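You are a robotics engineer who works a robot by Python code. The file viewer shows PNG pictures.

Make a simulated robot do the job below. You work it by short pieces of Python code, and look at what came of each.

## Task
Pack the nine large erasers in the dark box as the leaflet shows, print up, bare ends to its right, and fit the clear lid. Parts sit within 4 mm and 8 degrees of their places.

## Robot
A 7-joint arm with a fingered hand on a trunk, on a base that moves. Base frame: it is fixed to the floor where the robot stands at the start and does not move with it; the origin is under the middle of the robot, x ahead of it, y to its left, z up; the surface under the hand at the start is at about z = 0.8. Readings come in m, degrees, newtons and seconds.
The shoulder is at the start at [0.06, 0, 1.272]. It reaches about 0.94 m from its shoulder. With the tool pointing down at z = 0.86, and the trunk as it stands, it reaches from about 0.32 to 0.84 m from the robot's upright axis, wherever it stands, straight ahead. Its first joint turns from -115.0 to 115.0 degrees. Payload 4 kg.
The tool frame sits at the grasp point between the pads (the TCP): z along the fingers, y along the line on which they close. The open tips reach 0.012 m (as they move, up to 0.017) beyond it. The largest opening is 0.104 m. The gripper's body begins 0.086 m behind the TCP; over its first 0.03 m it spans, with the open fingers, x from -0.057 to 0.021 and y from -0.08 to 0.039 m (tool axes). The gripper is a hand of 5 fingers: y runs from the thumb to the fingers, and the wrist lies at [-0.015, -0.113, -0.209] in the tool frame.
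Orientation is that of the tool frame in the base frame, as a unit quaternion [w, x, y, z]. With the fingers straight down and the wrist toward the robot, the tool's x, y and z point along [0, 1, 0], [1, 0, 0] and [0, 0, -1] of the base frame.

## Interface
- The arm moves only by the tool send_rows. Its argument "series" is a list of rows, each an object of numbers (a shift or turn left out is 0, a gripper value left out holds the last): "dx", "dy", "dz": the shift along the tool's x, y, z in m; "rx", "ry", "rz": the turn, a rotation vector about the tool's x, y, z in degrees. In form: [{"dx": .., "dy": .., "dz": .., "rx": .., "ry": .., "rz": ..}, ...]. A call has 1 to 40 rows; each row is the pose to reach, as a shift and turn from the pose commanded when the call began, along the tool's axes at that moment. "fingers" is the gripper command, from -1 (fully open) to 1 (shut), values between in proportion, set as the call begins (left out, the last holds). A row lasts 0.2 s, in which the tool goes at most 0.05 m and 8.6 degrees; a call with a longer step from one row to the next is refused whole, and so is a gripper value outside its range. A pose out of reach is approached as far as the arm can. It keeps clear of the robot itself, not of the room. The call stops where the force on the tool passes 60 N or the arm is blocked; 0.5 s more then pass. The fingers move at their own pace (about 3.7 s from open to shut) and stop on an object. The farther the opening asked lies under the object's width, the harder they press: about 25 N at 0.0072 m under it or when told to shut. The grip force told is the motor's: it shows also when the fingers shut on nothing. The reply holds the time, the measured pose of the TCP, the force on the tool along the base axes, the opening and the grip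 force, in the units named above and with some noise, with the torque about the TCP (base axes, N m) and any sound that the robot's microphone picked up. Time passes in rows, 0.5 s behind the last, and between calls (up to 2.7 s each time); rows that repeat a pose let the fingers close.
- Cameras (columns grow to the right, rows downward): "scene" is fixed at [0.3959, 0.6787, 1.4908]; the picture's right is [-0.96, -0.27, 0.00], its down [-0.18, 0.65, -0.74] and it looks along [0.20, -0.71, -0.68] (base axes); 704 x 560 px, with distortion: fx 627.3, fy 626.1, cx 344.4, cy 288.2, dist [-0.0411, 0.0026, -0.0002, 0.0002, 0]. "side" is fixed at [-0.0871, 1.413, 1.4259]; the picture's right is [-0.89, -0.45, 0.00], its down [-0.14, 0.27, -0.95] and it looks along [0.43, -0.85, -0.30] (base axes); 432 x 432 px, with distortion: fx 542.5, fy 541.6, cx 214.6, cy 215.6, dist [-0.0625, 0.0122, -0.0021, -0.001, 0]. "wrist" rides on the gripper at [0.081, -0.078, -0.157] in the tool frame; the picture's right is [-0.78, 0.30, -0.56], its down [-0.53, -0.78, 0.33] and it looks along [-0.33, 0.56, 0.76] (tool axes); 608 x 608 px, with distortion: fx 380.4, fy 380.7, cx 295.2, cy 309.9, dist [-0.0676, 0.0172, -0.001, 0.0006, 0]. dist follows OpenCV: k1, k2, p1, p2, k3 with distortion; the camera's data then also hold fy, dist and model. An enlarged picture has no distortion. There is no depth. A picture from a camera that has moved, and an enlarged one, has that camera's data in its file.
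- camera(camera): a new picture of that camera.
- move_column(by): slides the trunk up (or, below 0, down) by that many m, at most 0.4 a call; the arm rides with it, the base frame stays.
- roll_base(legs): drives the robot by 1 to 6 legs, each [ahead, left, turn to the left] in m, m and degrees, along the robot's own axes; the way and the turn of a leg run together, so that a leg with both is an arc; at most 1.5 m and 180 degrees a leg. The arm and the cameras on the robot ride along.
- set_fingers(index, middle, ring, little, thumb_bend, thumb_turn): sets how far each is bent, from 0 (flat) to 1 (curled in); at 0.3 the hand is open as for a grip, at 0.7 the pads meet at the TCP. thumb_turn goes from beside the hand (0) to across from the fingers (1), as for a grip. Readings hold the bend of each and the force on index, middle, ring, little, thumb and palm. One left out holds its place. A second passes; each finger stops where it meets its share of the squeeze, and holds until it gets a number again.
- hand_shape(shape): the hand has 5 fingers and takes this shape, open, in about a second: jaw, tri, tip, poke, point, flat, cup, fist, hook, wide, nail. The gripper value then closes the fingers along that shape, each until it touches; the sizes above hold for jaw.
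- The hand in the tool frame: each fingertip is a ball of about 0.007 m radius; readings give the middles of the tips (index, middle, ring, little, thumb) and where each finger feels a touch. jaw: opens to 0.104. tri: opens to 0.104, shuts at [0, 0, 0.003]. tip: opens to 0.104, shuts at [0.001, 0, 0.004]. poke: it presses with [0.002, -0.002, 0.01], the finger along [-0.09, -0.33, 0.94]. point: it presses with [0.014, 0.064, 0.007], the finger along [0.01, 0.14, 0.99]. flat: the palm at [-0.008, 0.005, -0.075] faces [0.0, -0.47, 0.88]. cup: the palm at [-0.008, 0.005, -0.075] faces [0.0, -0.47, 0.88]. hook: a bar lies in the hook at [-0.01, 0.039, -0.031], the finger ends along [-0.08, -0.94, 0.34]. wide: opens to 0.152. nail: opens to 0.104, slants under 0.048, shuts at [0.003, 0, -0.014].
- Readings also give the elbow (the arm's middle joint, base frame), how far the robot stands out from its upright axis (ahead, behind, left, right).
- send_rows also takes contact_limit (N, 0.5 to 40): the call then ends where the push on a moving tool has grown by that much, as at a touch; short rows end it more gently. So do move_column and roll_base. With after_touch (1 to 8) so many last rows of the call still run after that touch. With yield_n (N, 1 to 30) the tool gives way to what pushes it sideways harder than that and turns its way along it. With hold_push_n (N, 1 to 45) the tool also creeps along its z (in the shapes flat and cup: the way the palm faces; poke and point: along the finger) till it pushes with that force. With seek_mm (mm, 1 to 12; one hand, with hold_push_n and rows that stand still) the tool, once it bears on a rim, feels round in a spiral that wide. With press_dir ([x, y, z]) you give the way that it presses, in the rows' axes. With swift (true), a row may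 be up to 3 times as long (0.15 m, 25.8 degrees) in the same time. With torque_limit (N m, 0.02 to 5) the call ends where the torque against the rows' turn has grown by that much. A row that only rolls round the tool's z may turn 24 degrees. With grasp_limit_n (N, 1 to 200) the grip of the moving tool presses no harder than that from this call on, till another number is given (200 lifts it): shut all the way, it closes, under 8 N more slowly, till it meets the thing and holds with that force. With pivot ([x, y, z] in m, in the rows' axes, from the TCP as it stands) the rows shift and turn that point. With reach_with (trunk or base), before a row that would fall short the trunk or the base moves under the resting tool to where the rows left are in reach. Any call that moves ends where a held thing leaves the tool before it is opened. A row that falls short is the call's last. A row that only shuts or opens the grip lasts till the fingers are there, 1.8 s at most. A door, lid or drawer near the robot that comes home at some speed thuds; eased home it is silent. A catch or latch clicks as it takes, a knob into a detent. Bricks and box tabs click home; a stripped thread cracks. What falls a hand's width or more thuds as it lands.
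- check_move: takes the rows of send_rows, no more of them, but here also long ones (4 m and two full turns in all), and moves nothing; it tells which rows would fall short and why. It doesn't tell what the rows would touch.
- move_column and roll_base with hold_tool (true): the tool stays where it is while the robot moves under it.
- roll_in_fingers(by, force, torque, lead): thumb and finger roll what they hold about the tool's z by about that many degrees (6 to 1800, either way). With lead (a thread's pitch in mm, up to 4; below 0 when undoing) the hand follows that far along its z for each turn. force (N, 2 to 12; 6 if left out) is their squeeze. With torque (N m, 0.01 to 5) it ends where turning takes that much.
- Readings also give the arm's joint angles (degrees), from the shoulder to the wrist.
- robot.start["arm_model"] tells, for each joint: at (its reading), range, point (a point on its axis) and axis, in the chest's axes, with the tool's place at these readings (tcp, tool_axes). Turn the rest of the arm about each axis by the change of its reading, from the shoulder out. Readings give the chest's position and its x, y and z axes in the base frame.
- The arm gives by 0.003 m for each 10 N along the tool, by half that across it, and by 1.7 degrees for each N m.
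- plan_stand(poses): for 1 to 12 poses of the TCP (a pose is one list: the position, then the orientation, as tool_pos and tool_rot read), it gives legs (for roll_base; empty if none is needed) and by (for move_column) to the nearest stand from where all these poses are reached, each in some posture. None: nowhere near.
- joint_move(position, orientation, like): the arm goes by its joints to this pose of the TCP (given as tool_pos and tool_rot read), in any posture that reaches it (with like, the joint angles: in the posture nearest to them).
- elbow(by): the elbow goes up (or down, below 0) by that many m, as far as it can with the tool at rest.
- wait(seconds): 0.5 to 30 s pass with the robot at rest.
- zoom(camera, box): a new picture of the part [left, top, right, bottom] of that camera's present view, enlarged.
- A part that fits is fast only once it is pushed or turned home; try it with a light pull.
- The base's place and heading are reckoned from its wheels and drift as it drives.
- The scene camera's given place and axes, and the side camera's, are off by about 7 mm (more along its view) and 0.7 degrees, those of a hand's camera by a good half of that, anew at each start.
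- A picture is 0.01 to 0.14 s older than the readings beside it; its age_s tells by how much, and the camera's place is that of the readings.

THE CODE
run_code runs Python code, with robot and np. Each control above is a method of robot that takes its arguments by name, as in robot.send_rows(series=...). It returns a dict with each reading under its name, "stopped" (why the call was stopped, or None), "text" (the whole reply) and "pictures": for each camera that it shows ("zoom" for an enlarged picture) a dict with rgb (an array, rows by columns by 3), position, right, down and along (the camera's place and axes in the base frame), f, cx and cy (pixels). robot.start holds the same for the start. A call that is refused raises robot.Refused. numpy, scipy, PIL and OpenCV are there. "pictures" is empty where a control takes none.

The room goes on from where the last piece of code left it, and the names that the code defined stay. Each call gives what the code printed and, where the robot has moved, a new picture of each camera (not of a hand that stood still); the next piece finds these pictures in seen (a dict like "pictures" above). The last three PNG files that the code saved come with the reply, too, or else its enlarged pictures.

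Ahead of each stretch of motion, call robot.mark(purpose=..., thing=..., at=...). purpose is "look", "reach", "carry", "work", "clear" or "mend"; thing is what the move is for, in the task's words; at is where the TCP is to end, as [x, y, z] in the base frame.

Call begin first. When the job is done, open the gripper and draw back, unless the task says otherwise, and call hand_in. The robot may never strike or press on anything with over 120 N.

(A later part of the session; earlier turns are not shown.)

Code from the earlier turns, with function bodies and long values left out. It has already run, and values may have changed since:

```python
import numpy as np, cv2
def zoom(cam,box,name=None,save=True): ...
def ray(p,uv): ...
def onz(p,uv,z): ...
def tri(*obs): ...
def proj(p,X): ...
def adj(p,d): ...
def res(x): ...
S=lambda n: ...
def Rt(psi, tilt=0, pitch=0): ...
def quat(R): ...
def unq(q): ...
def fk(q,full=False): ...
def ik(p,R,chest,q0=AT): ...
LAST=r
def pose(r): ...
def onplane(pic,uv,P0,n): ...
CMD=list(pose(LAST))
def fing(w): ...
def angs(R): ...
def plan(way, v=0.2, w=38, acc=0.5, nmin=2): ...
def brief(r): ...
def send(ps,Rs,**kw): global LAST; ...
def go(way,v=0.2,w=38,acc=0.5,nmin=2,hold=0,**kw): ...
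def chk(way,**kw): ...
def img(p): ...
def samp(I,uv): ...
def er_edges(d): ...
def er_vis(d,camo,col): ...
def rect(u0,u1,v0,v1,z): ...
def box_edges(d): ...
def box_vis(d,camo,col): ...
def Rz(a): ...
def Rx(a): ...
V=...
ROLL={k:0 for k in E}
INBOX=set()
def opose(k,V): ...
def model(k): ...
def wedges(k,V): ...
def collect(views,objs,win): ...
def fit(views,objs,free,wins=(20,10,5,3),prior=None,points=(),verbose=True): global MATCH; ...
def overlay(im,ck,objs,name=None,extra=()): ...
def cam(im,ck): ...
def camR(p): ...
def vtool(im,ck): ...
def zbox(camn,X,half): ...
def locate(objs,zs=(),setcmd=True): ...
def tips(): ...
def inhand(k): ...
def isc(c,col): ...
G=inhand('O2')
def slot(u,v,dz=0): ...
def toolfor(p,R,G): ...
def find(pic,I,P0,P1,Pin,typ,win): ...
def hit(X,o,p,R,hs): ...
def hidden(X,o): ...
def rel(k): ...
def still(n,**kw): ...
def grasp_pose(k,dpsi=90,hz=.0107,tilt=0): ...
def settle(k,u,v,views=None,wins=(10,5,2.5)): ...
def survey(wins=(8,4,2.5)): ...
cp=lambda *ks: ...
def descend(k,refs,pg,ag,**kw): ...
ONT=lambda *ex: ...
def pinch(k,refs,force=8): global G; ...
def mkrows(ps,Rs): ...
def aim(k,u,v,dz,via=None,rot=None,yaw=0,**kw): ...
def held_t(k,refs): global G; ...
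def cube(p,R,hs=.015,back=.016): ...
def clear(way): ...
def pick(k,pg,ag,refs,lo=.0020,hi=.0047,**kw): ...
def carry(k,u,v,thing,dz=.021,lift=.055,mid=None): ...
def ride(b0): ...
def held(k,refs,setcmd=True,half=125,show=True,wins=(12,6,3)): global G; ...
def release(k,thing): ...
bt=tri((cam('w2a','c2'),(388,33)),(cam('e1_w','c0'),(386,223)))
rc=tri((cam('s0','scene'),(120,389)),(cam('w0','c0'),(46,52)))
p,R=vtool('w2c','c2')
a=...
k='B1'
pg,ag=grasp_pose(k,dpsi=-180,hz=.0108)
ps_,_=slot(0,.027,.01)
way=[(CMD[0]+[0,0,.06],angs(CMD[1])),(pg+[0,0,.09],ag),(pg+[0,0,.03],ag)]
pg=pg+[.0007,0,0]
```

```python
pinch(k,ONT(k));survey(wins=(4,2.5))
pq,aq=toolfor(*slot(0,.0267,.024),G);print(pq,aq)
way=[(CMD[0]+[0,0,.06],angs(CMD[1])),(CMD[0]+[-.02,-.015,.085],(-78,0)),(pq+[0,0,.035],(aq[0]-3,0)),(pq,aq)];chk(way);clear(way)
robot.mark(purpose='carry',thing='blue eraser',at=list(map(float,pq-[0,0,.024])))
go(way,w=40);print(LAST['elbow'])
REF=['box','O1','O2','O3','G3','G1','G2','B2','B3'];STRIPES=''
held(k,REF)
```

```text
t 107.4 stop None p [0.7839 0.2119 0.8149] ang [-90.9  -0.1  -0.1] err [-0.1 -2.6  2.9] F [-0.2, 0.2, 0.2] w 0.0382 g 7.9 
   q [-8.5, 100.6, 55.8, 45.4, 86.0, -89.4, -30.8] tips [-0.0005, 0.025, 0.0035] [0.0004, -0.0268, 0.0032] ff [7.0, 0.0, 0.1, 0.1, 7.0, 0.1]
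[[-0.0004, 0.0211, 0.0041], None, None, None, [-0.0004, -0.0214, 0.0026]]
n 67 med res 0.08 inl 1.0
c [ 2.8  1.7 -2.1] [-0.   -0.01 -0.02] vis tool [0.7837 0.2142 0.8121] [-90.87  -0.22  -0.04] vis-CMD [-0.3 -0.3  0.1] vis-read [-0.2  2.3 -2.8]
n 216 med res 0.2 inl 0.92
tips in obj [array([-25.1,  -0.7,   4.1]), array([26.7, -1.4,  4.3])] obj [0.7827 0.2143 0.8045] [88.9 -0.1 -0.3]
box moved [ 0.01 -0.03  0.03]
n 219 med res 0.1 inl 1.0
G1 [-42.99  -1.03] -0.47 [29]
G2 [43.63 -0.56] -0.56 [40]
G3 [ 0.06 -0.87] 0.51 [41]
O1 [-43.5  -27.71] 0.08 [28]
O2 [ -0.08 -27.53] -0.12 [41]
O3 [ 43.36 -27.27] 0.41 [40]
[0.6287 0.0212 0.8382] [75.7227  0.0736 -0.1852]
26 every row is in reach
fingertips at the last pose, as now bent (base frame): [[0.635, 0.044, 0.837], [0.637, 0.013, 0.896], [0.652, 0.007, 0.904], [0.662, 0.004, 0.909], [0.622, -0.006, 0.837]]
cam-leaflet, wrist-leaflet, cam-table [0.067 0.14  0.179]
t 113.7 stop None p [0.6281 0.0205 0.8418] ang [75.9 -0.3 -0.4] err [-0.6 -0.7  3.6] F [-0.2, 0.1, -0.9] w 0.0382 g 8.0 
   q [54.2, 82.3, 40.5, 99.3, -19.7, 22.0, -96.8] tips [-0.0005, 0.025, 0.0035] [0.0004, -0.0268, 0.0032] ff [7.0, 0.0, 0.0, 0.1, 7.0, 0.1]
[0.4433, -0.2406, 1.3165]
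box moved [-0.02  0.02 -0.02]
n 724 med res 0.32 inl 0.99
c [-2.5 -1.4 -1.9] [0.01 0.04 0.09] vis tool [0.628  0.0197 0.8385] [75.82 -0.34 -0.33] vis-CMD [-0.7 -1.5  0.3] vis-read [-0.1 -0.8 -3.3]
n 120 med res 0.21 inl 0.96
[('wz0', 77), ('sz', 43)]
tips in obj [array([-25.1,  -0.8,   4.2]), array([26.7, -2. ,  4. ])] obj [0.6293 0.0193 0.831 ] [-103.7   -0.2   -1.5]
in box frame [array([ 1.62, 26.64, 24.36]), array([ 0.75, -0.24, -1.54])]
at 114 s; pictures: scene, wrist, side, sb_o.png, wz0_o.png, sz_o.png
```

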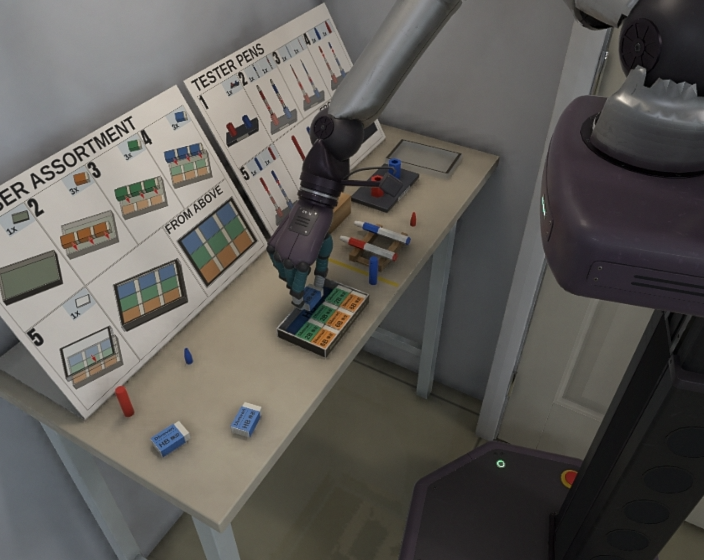

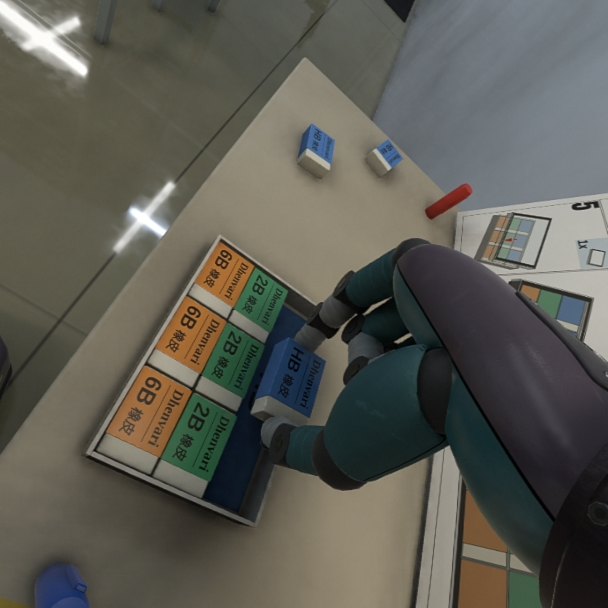

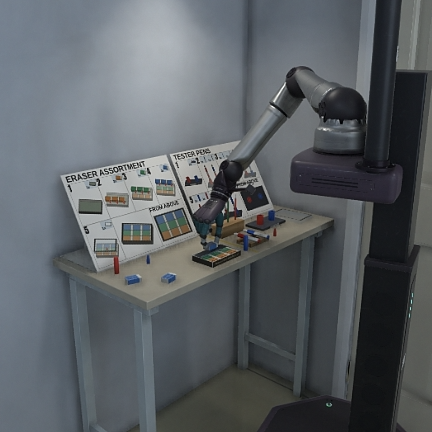

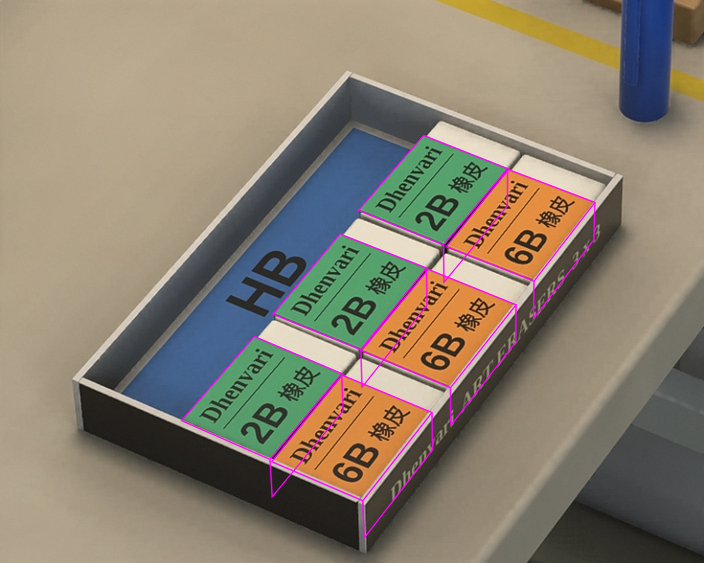

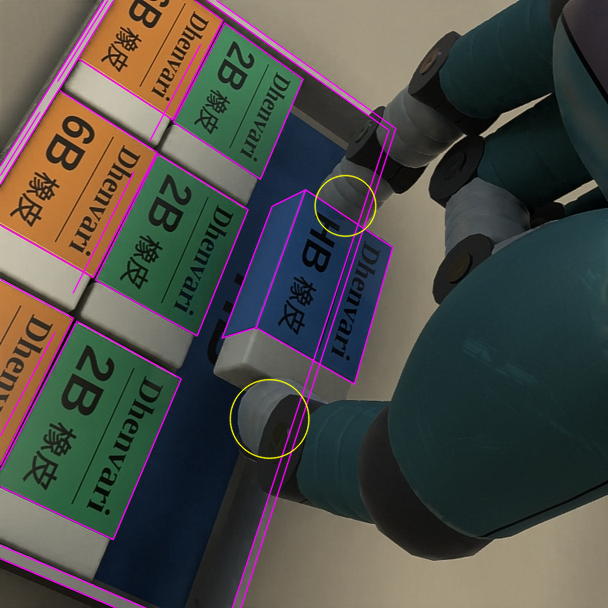

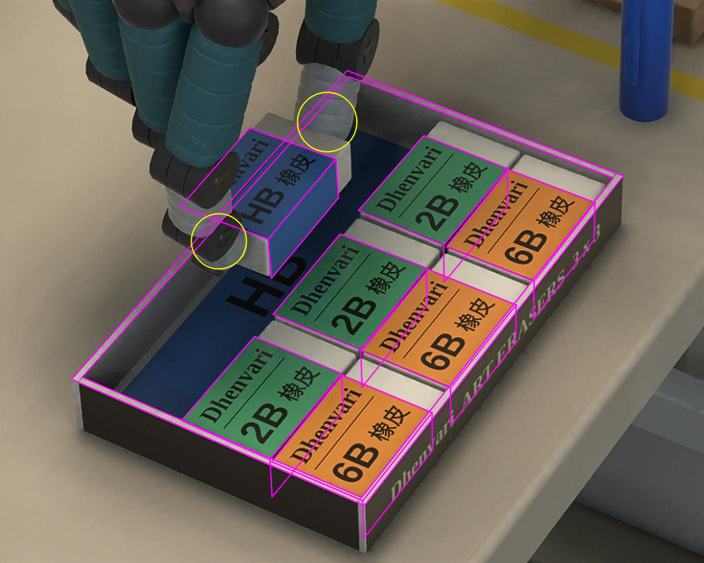

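```python
aim(k,0,26.2,16.0,yaw=.2,contact_limit=2.5)
a,b=rel(k)
if 25.7<a[1]<27.5 and abs(b[0])<.9:aim(k,0,26.6,1.5,via=(0,26.6,13),rot=False,contact_limit=2.5)
```

```text
t 115.1 stop None p [0.6283 0.0207 0.831 ] ang [75.4  1.4 -0.5] err [ 0.5 -0.7  0.9] F [-0.6, 0.2, -1.3] w 0.0382 g 7.9 
   q [54.8, 83.7, 40.1, 99.7, -20.6, 19.2, -98.0] tips [-0.0005, 0.025, 0.0035] [0.0009, -0.0269, 0.0036] ff [6.9, 0.0, 0.0, 0.0, 6.9, 0.0]
box moved [ 0.01 -0.    0.  ]
n 736 med res 0.36 inl 0.98
c [-2.2 -0.3 -2.4] [0.04 0.08 0.01] vis tool [0.6279 0.0201 0.8293] [75.35  1.45 -0.47] vis-CMD [ 0.1 -1.3 -0.8] vis-read [-0.4 -0.6 -1.7]
n 114 med res 0.16 inl 0.97
[('wz0', 71), ('sz', 43)]
tips in obj [array([-25.1,  -0.6,   4.3]), array([26.8, -1.2,  3.7])] obj [0.6288 0.0198 0.8218] [-105.5   -0.     1.6]
in box frame [array([ 1.3 , 26.04, 15.15]), array([-1.04, -0.03,  1.6 ])]
at 115 s; pictures: scene, wrist, side, wz0_o.png, sz_o.png
```

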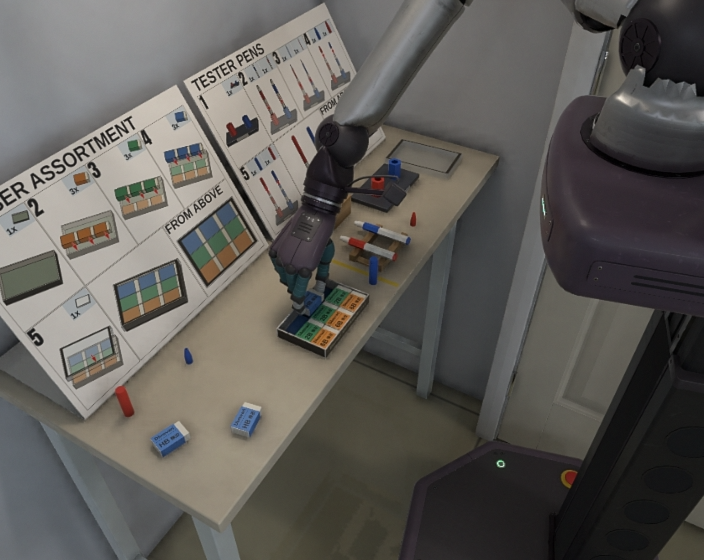

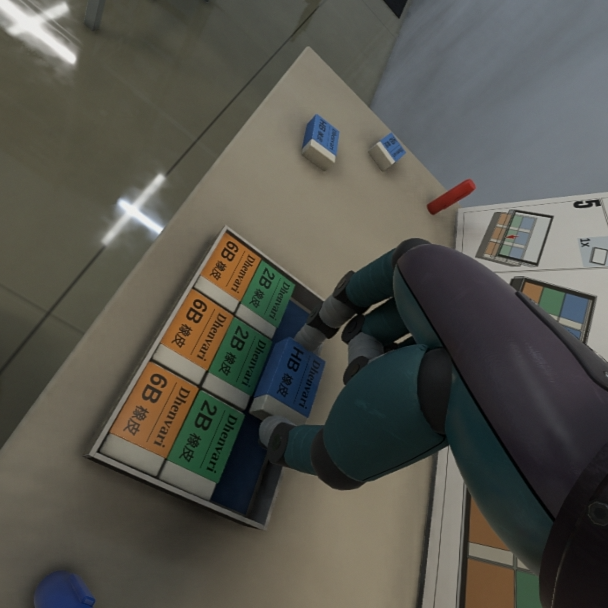

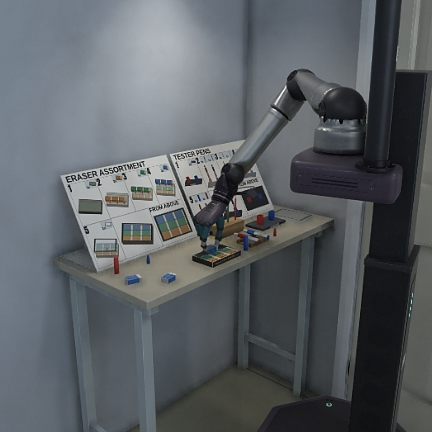

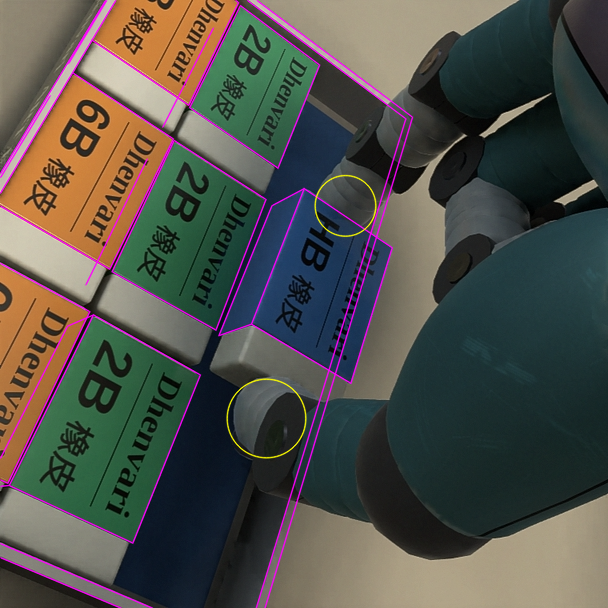

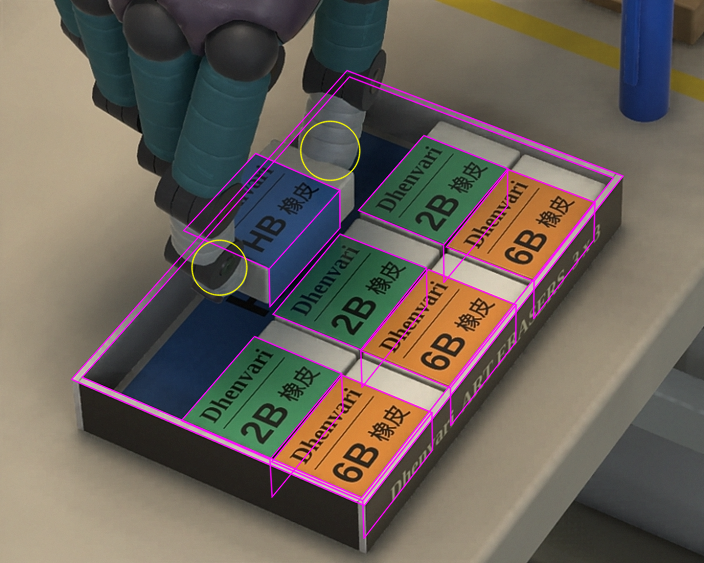

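```python
aim(k,0,26.6,2.0,via=(0,26.7,14.5),rot=True,contact_limit=2.5)
```

```text
t 116.7 stop None p [0.6286 0.0219 0.8175] ang [76.6 -0.1 -0.5] err [-0.4  0.8  1.3] F [-0.5, 0.5, -0.3] w 0.0381 g 8.0 
   q [53.4, 85.8, 39.7, 96.6, -20.7, 21.6, -98.2] tips [0.0002, 0.0269, 0.0043] [0.0002, -0.0275, 0.0032] ff [7.2, 0.1, 0.0, 0.0, 7.2, 0.0]
box moved [ 0.   -0.01  0.  ]
n 809 med res 0.34 inl 0.99
c [-2.6 -0.7 -2.6] [ 0.09  0.06 -0.01] vis tool [0.6288 0.0217 0.8158] [76.46 -0.24 -0.4 ] vis-CMD [-0.2  0.6 -0.4] vis-read [ 0.2 -0.2 -1.7]
n 107 med res 0.16 inl 0.95
[('wz0', 71), ('sz', 36)]
tips in obj [array([-26.9,  -1.3,   3.2]), array([27.5, -2.1,  4.1])] obj [0.6303 0.0214 0.8084] [-102.7    0.1    1.1]
in box frame [array([-0.69, 27.06,  1.77]), array([1.83, 0.12, 1.15])]
at 117 s; pictures: scene, wrist, side, wz0_o.png, sz_o.png
```

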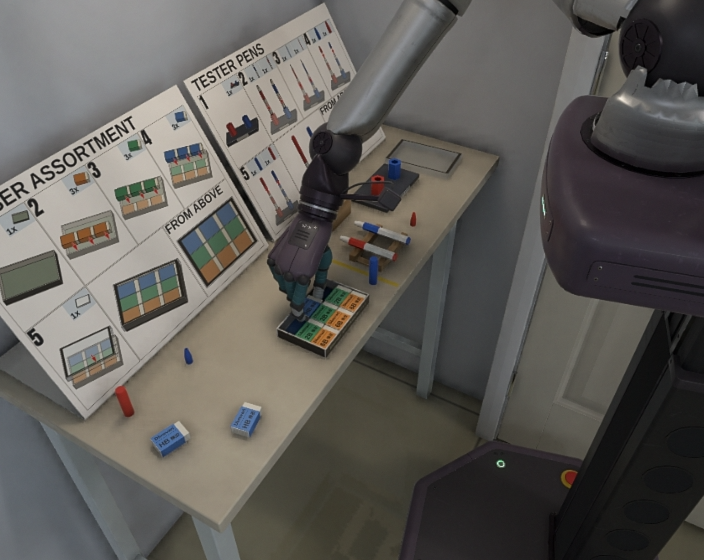

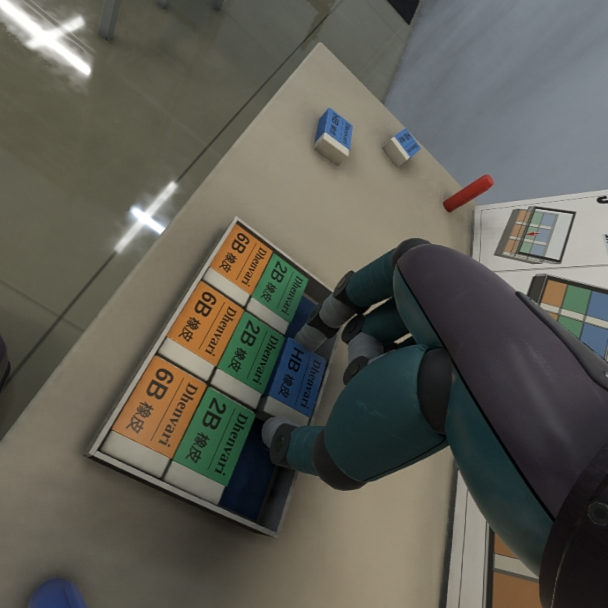

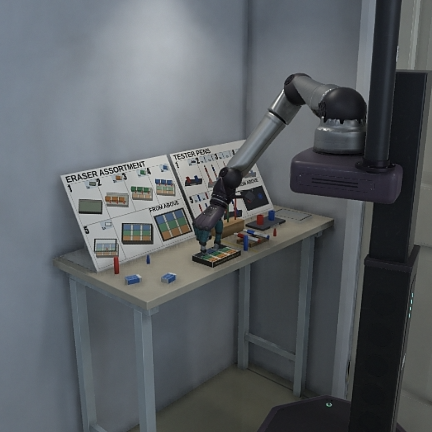

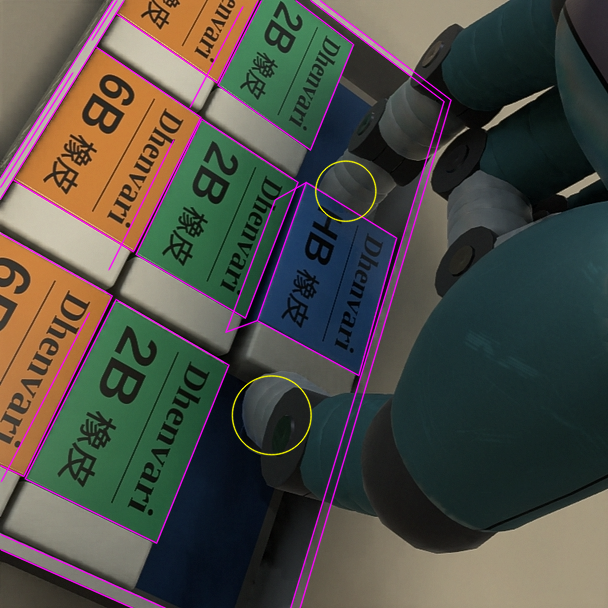

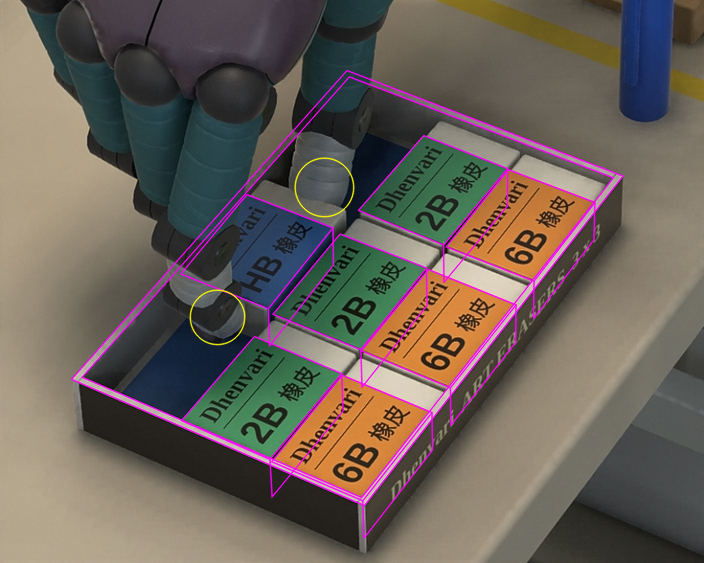

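```python
aim(k,0.1,26.7,1.0,rot=True,yaw=.3,contact_limit=2.5)
```

```text
t 117.6 stop None p [0.6287 0.0219 0.8168] ang [74.8 -1.2 -0.4] err [0.3 0.8 1.7] F [0.3, 0.4, -0.2] w 0.0381 g 7.8 
   q [53.4, 85.9, 39.5, 96.3, -20.0, 21.7, -97.1] tips [0.0007, 0.0248, 0.004] [0.0002, -0.0275, 0.0032] ff [7.0, 0.0, 0.0, 0.1, 7.0, 0.1]
box moved [-0. -0. -0.]
n 809 med res 0.35 inl 0.99
c [-2.7 -0.5 -1.9] [ 0.06  0.09 -0.  ] vis tool [0.6282 0.0209 0.8143] [74.91 -1.26 -0.38] vis-CMD [-0.2 -0.1 -0.8] vis-read [-0.5 -1.  -2.5]
n 92 med res 0.13 inl 0.93
[('wz0', 56), ('sz', 36)]
tips in obj [array([-24.8,  -1.8,   3.6]), array([27.5, -1.2,  4.1])] obj [0.6291 0.0207 0.8068] [-105.2    0.1   -0.7]
in box frame [array([ 0.34, 26.1 ,  0.16]), array([-0.72,  0.07, -0.66])]
at 118 s; pictures: scene, wrist, side, wz0_o.png, sz_o.png
```

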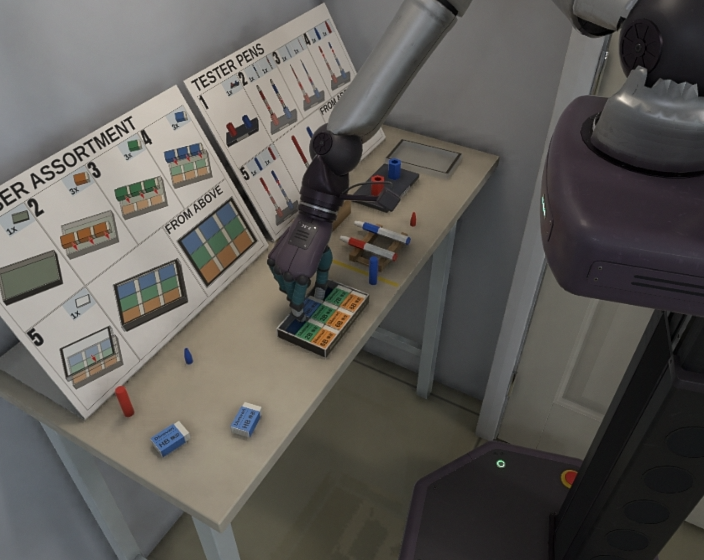

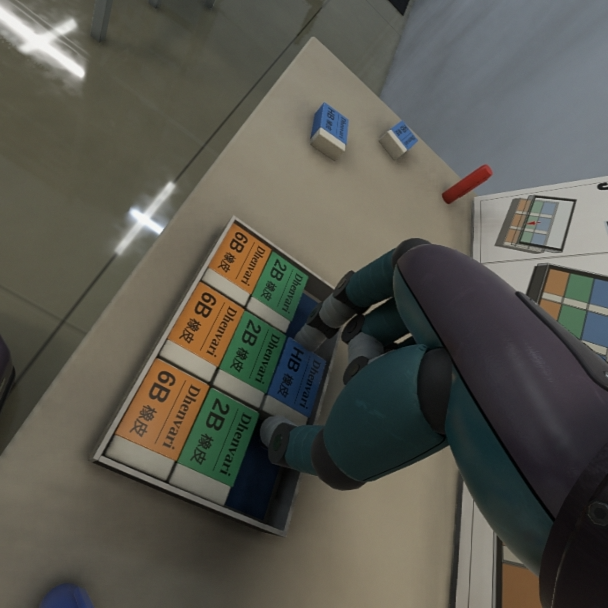

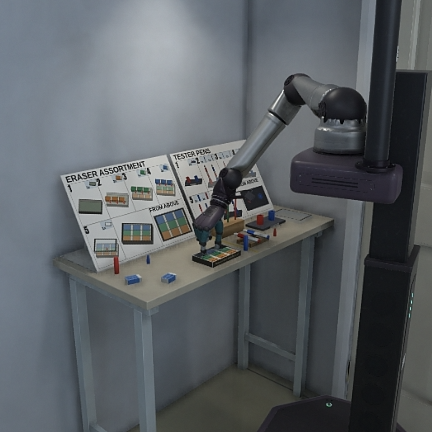

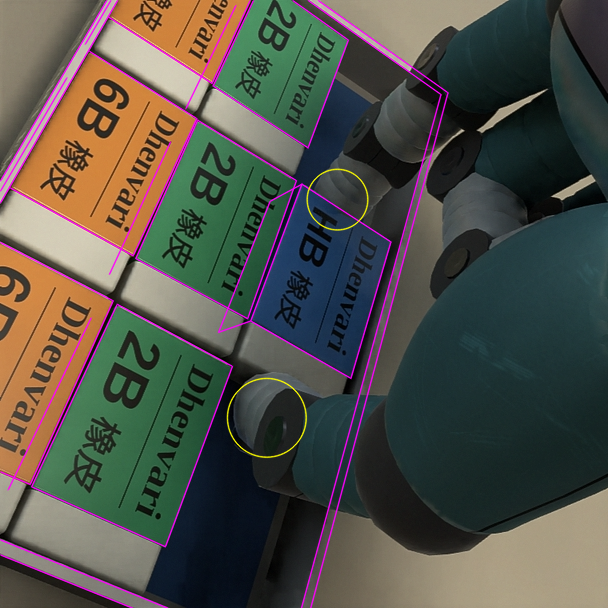

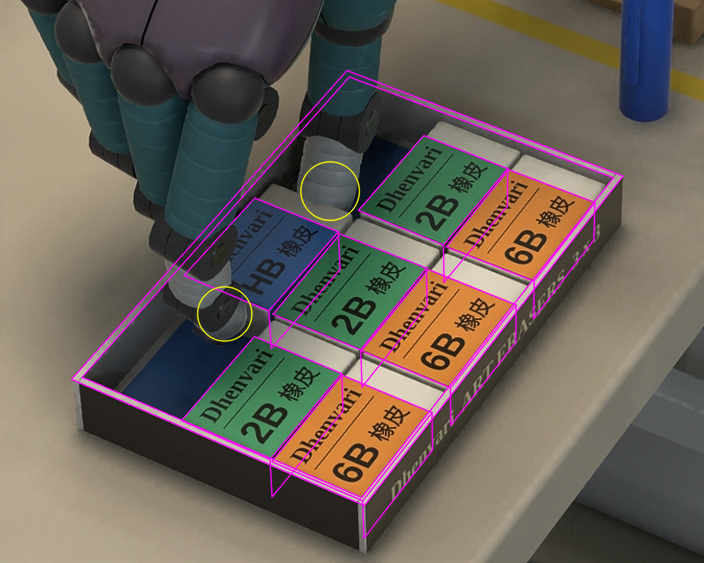

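```python
robot.mark(purpose='clear',thing='blue eraser',at=list(map(float,CMD[0]+[0,0,.05])))
still(2,fingers=fing(.050))
k='B3';pg,ag=grasp_pose(k,hz=.0118)
way=[(CMD[0]+[0,0,.065],angs(CMD[1])),(pg+[0,0,.07],ag),(pg+[0,0,.02],ag)];chk(way)
robot.mark(purpose='reach',thing='blue eraser',at=list(map(float,pg)))
go(way)
ROLL['B1']=0;V['B1']=np.r_[slot(.0003,.0261)[0][:2],V['box'][2]];INBOX.add('B1')
locate(ONT(),[(opose(k,V)[0],90)])
ok=pick(k,pg,ag,ONT(),lo=.0028,hi=.0051,fingers=fing(.036));print(G[0])
```

```text
t 119.3 stop None p [0.6283 0.0222 0.8172] ang [74.8 -1.3 -0.4] err [0.1 1.3 2.9] F [-0.2, 0.0, -0.2] w 0.0499 g 0.2 
   q [53.3, 85.8, 39.4, 96.3, -19.9, 21.7, -97.0] tips [-0.0001, 0.0326, 0.0043] [-0.0006, -0.033, 0.0031] ff [0.1, 0.0, 0.0, 0.0, 0.0, 0.1]
14 every row is in reach
fingertips at the last pose, as now bent (base frame): [[0.682, 0.234, 0.833], [0.645, 0.228, 0.884], [0.641, 0.212, 0.893], [0.64, 0.201, 0.899], [0.617, 0.238, 0.834]]
t 123.1 stop None p [0.6506 0.238  0.836 ] ang [-3.8 -0.2  0.2] err [2.1 0.1 3.6] F [-0.7, 0.2, 0.2] w 0.0495 g 0.0 
   q [9.4, 86.9, 44.8, 107.5, 37.1, -64.0, -50.5] tips [-0.0001, 0.0326, 0.0043] [-0.0006, -0.033, 0.0031] ff [0.1, 0.1, 0.1, 0.1, 0.1, 0.0]
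n 200 med res 0.11 inl 0.98
c [-1.   3.4 -3.5] [0.01 0.03 0.05] vis tool [0.6491 0.2398 0.8334] [-3.85 -0.07  0.42] vis-CMD [0.7 1.9 1.1] vis-read [-1.5  1.8 -2.6]
t 124.4 stop None p [0.6494 0.2342 0.816 ] ang [-3.2 -0.2 -0.2] err [ 0.9 -3.7  3.6] F [0.0, -0.7, 0.1] w 0.0372 g 0.1 
   q [9.1, 89.3, 42.8, 105.8, 33.8, -63.3, -49.0] tips [0.0004, 0.025, 0.0042] [-0.0003, -0.026, 0.0028] ff [0.0, 0.0, 0.1, 0.0, 0.2, 0.0]
n 215 med res 0.15 inl 0.96
c [-1.4  3.8 -2.2] [ 0.01  0.03 -0.  ] vis tool [0.6483 0.2361 0.813 ] [-3.26 -0.24 -0.07] vis-CMD [-0.1 -1.8  0.7] vis-read [-1.1  1.9 -3. ]
tips in obj [array([ 1.5, 25.5,  4.6]), array([  2.4, -25.5,   5.9])]
zi 0.004580194897462309
t 126.2 stop None p [0.6494 0.2342 0.8159] ang [-3.2 -0.2 -0.2] err [ 1.1 -1.9  2.9] F [0.7, -0.2, 0.3] w 0.022 g 7.7 
   q [9.1, 89.3, 42.8, 105.8, 33.8, -63.3, -49.0] tips [0.0005, 0.0176, 0.003] [-0.0003, -0.0192, 0.0037] ff [6.9, 0.0, 0.0, 0.0, 6.9, 0.0]
[[-0.0006, 0.0132, 0.0039], None, None, None, [0.0, -0.0131, 0.0028]]
n 35 med res 0.06 inl 1.0
c [-1.8  3.7 -1.9] [0.02 0.02 0.01] vis tool [0.6481 0.2361 0.8133] [-3.26 -0.25 -0.08] vis-CMD [-0.2 -0.1  0.3] vis-read [-1.3  1.9 -2.6]
n 183 med res 0.33 inl 0.93
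tips in obj [array([ 1.2, 16.8,  6.5]), array([  2.3, -20. ,   5. ])] obj [0.6489 0.2378 0.8041] [-93.8  -0.8  -1.1]
[0.0018 0.0007 0.0092]
at 126 s; pictures: scene, wrist, side, sz_o.png, wz0_o.png
```

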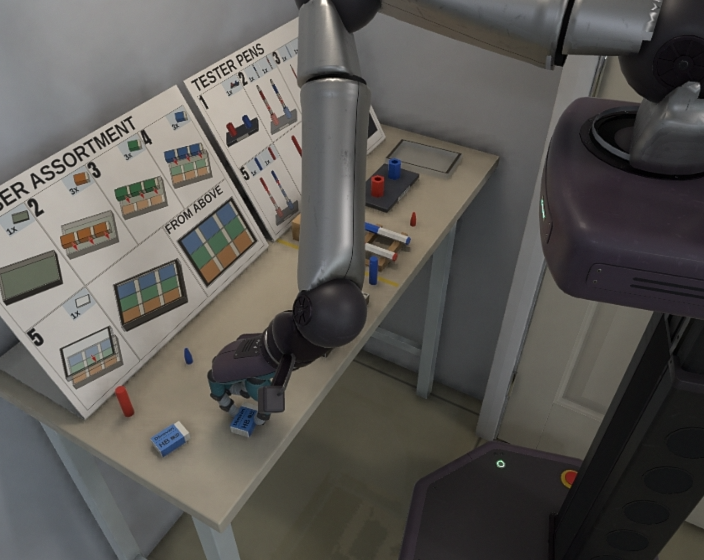

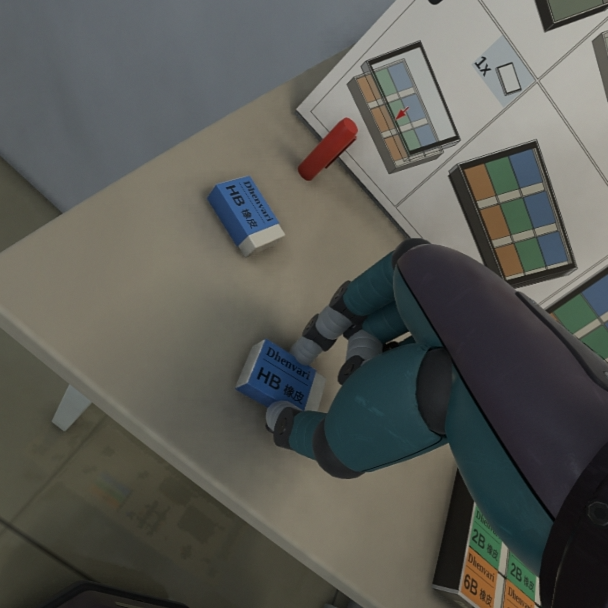

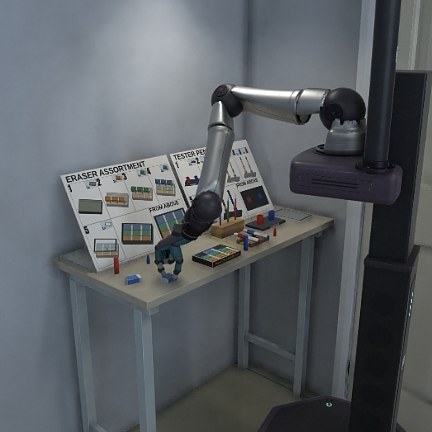

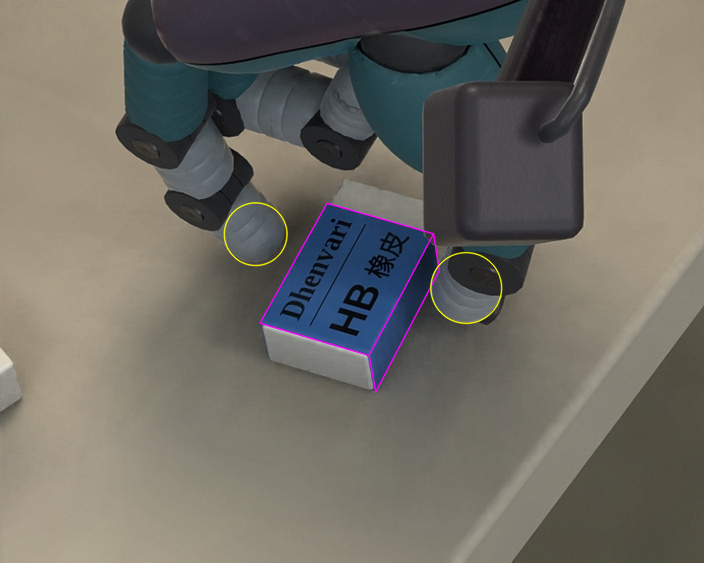

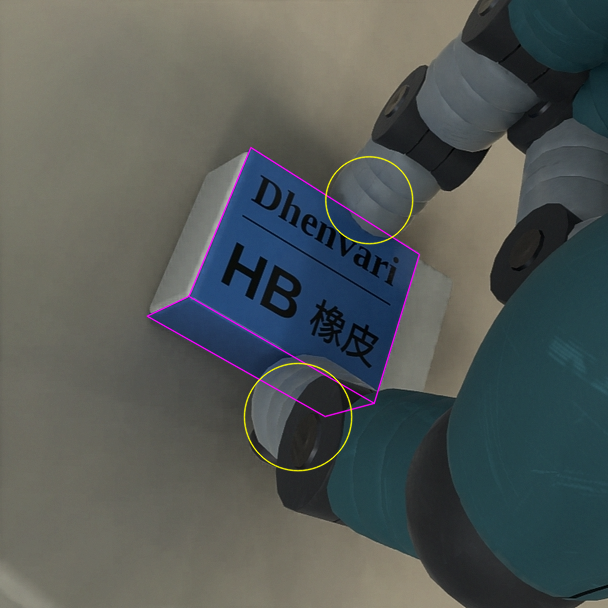

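```python
REF=['box','O1','O2','O3','G3','G1','G2']
carry(k,43.2,26.7,'blue eraser',dz=.023,lift=.06);print(G[0])
fit([('wz0','c'),('sz','scene')],['B1'],['B1'],wins=(5,2.5));print(rel('B1'))
```

```text
[ 0.6176 -0.0227  0.8388] [-13.9534  -1.0771  -1.2134]
t 129.4 stop None p [ 0.6186 -0.0206  0.8414] ang [-14.2  -1.   -1.7] err [1.  2.1 2.6] F [-0.6, 0.4, -0.1] w 0.022 g 8.5 
   q [45.1, 79.2, 29.2, 121.4, 9.2, -53.8, -41.5] tips [0.0005, 0.0176, 0.003] [-0.0003, -0.0192, 0.0037] ff [6.7, 0.1, 0.0, 0.0, 6.8, 0.0]
box moved [ 0.    0.01 -0.02]
n 619 med res 0.27 inl 0.97
c [ 0.6  1.  -2.6] [-0.12  0.01 -0.02] vis tool [ 0.6172 -0.0214  0.8388] [-14.09  -0.85  -1.56] vis-CMD [-0.5  1.2 -0. ] vis-read [-1.4 -0.8 -2.6]
n 120 med res 0.19 inl 1.0
[('wz0', 65), ('sz', 55)]
tips in obj [array([ 1.8, 17.3,  5.3]), array([  2.7, -19.5,   4.4])] obj [ 0.6182 -0.0192  0.8306] [-104.3    0.2    1.4]
in box frame [array([41.65, 25.56, 23.91]), array([0.19, 0.18, 1.36])]
[0.0023 0.0002 0.0082]
n 91 med res 0.13 inl 1.0
(array([ 0.3198, 25.8508, -0.    ]), array([-0.758,  0.   ,  0.   ]))
at 129 s; pictures: scene, wrist, side, wz0_o.png, sz_o.png
```

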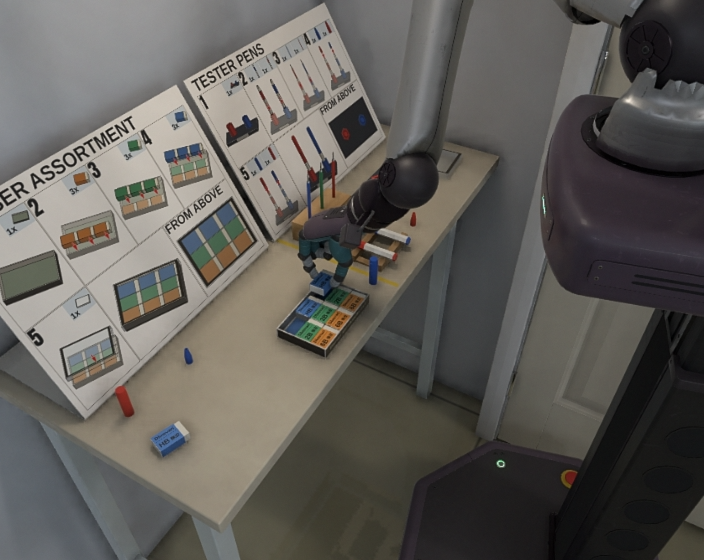

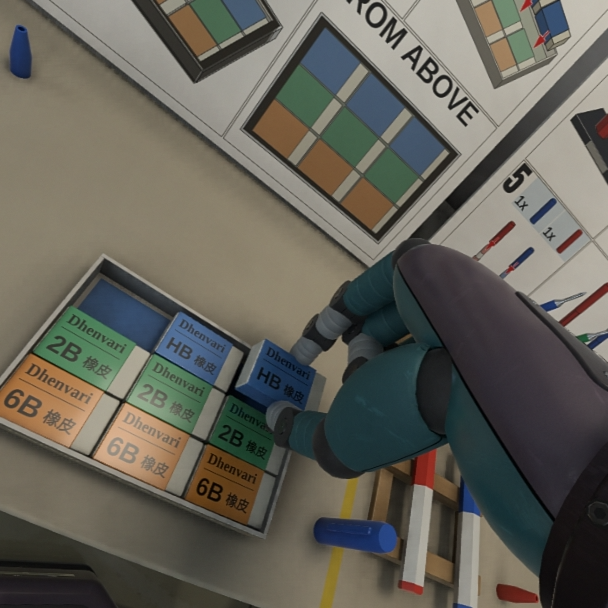

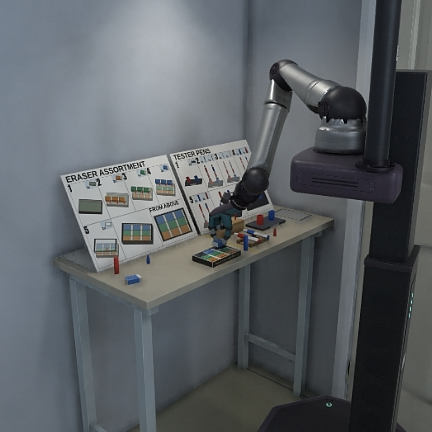

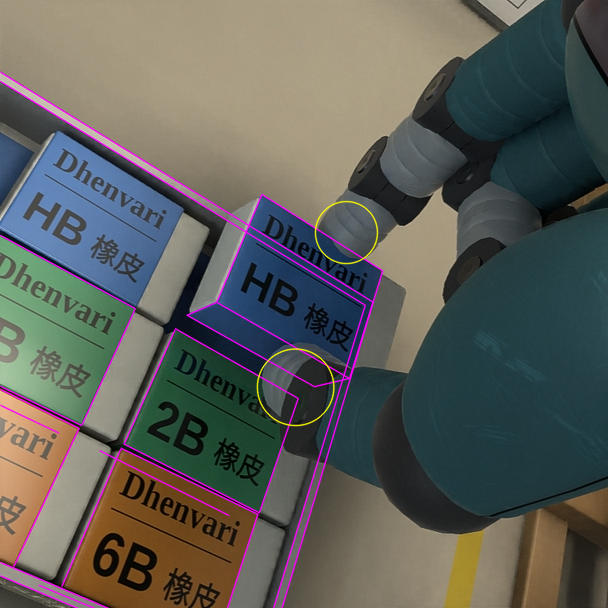

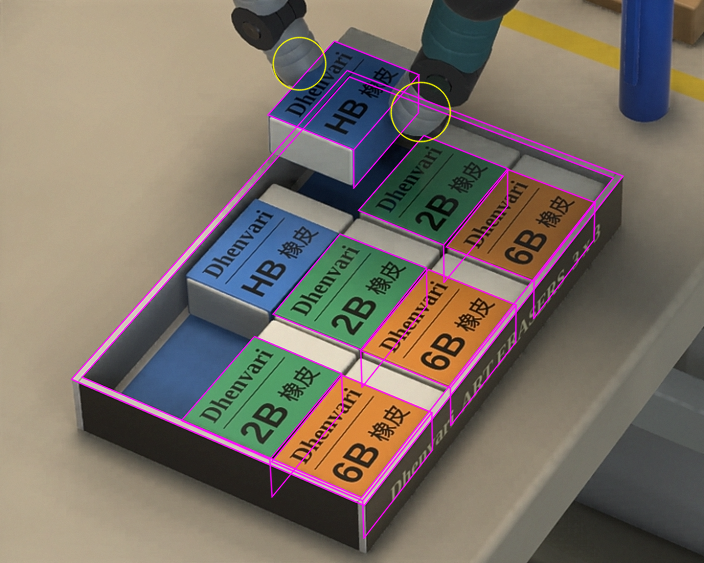

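```python
REF+=['B1']
def seat(k,u,v,su,dz=12.0,thing='blue eraser'):
    aim(k,u-.3*su,v-.4,15.3,contact_limit=2.5)
    for i in range(2):
        a,b=rel(k)
        if LAST['stopped']:return
        if abs(a[0]-u)<1.0 and abs(a[1]-v)<1.1 and abs(b[0])<1:break
        aim(k,u,v,14.6,contact_limit=2.5)
    aim(k,u,v,dz,via=(u,v,min(14.3,rel(k)[0][2])),rot=False,contact_limit=2.5)
    a,b=rel(k)
    if abs(a[0]-u)<.9 and abs(a[1]-v)<1.0 and a[2]<13.3 and max(abs(b))<2.5:release(k,thing)
seat(k,43.3,26.8,1)
```

```text
t 130.8 stop None p [ 0.618  -0.0217  0.8337] ang [-14.2  -1.   -1.7] err [0.3 1.2 3.5] F [-0.8, 0.8, 0.0] w 0.022 g 7.7 
   q [45.6, 80.8, 29.1, 120.3, 8.4, -53.8, -42.0] tips [0.0005, 0.0176, 0.003] [-0.0003, -0.0192, 0.0037] ff [6.8, 0.1, 0.0, 0.0, 6.8, 0.0]
box moved [ 0. -0.  0.]
n 691 med res 0.25 inl 0.95
c [-0.7  2.4 -2.3] [-0.14  0.01  0.06] vis tool [ 0.6178 -0.0224  0.8305] [-14.09  -0.85  -1.51] vis-CMD [0.1 0.5 0.3] vis-read [-0.2 -0.7 -3.2]
n 133 med res 0.21 inl 0.99
[('wz0', 74), ('sz', 59)]
tips in obj [array([ 1.8, 17.4,  5.2]), array([  2.8, -19.4,   4.3])] obj [ 0.6187 -0.0201  0.8224] [-104.3    0.2    1.2]
in box frame [array([42.39, 26.29, 15.74]), array([0.16, 0.24, 1.23])]
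t 131.6 stop None p [ 0.6202 -0.0231  0.8305] ang [-14.2  -1.   -1.7] err [2.1 0.3 3.8] F [-1.2, 0.6, -0.5] w 0.022 g 8.0 
   q [45.6, 81.0, 28.9, 119.8, 8.1, -53.6, -41.9] tips [-0.0003, 0.0172, 0.0041] [-0.0003, -0.0192, 0.0037] ff [6.7, 0.0, 0.0, 0.0, 7.1, 0.0]
box moved [0. 0. 0.]
n 709 med res 0.24 inl 0.95
c [-1.2  2.  -1.7] [-0.13 -0.02 -0.03] vis tool [ 0.6187 -0.024   0.8282] [-14.08  -0.87  -1.52] vis-CMD [ 0.6 -0.6  1.5] vis-read [-1.5 -0.9 -2.3]
n 133 med res 0.18 inl 1.0
[('wz0', 74), ('sz', 59)]
tips in obj [array([ 2.6, 17.1,  4.1]), array([  2.9, -19.3,   4.2])] obj [ 0.6195 -0.0216  0.8202] [-104.6   -0.1    1.1]
in box frame [array([43.67, 27.44, 13.49]), array([-0.07, -0.12,  1.11])]
at 132 s; pictures: scene, wrist, side, wz0_o.png, sz_o.png
```

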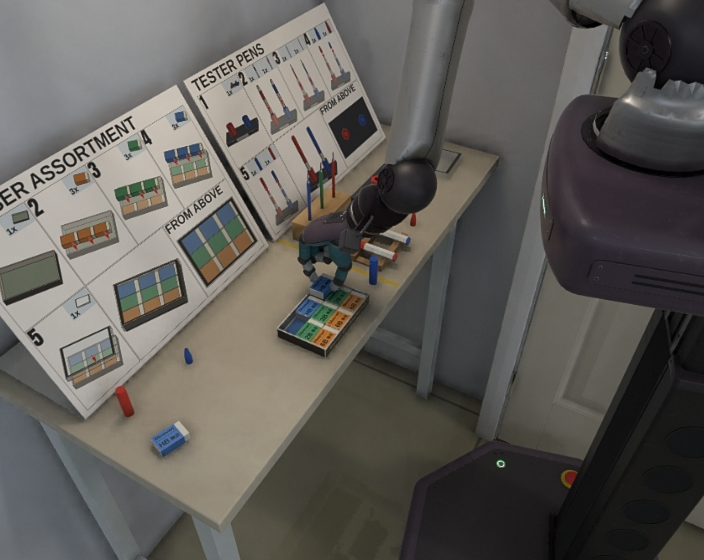

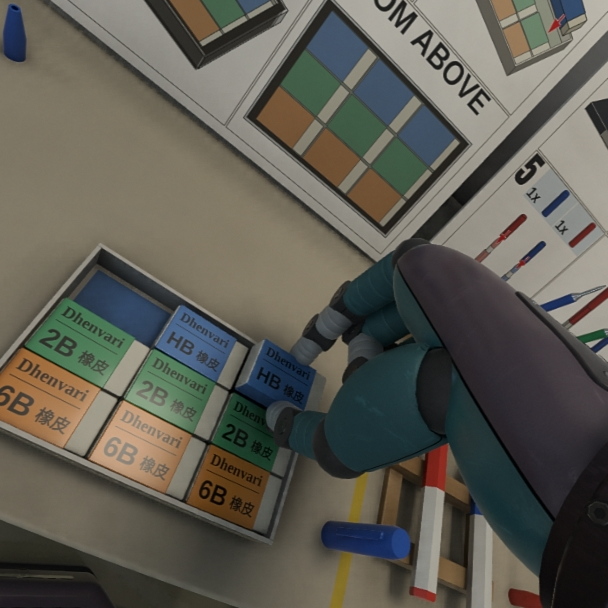

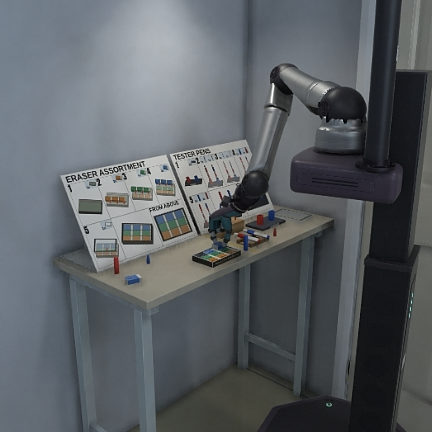

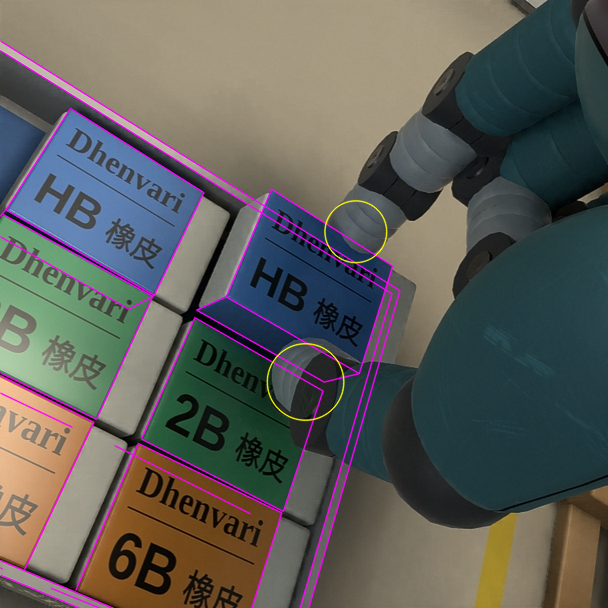

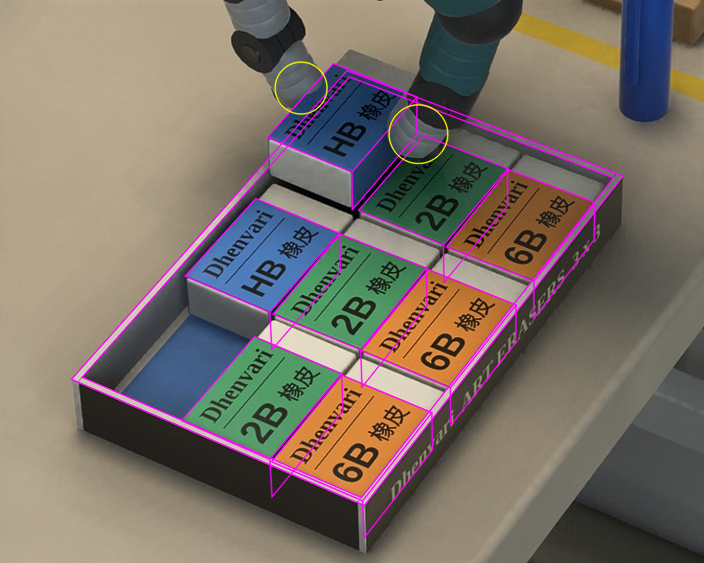

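```python
aim(k,43.5,27.1,11.6,rot=False,contact_limit=2.5)
a,b=rel(k)
if abs(a[0]-43.3)<1.1 and abs(a[1]-26.8)<1.2 and a[2]<13.2 and max(abs(b))<2.5:release(k,'blue eraser')
```

```text
t 132.7 stop None p [ 0.6184 -0.0236  0.8288] ang [-14.2  -1.   -1.7] err [0.  0.1 2.5] F [0.5, -0.3, 1.3] w 0.022 g 8.1 
   q [45.6, 81.5, 28.7, 119.5, 7.8, -53.7, -41.8] tips [0.001, 0.0183, 0.0036] [-0.0003, -0.0192, 0.0037] ff [6.9, 0.0, 0.0, 0.0, 8.0, 0.1]
box moved [0.01 0.02 0.01]
n 713 med res 0.24 inl 0.94
c [-0.7  1.8 -3.1] [-0.12 -0.01  0.02] vis tool [ 0.6184 -0.0239  0.8256] [-14.06  -0.81  -1.61] vis-CMD [ 0.1 -0.2 -0.7] vis-read [ 0.  -0.3 -3.2]
n 128 med res 0.22 inl 0.98
[('wz0', 73), ('sz', 55)]
tips in obj [array([ 1.2, 18. ,  4.7]), array([  2.7, -19.4,   4.5])] obj [ 0.6195 -0.0217  0.8174] [-104.3    0.2    1.3]
in box frame [array([43.8 , 27.39, 10.75]), array([0.16, 0.17, 1.34])]
t 134.3 stop None p [ 0.619  -0.0231  0.8278] ang [-14.2  -1.   -1.5] err [0.6 0.8 2.2] F [-0.5, 0.2, 2.4] w 0.0354 g 0.1 
   q [45.6, 81.3, 28.7, 119.6, 7.9, -53.6, -41.8] tips [0.0002, 0.0243, 0.0035] [0.0003, -0.0273, 0.0037] ff [0.1, 0.0, 0.1, 0.0, 2.9, 0.0]
box moved [-0.25 -0.01 -0.1 ]
n 806 med res 0.21 inl 0.95
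c [-0.1  1.7 -2.9] [-0.17 -0.01 -0.03] vis tool [ 0.6181 -0.0239  0.8263] [-14.07  -0.81  -1.56] vis-CMD [-0.4 -0.   0.7] vis-read [-0.9 -0.8 -1.5]
n 94 med res 0.12 inl 0.99
landed [array([43.52, 27.37, -0.15]), array([-0.1 , -0.07, -0.35])]
at 134 s; pictures: scene, wrist, side, wz0_o.png, sz_o.png
```

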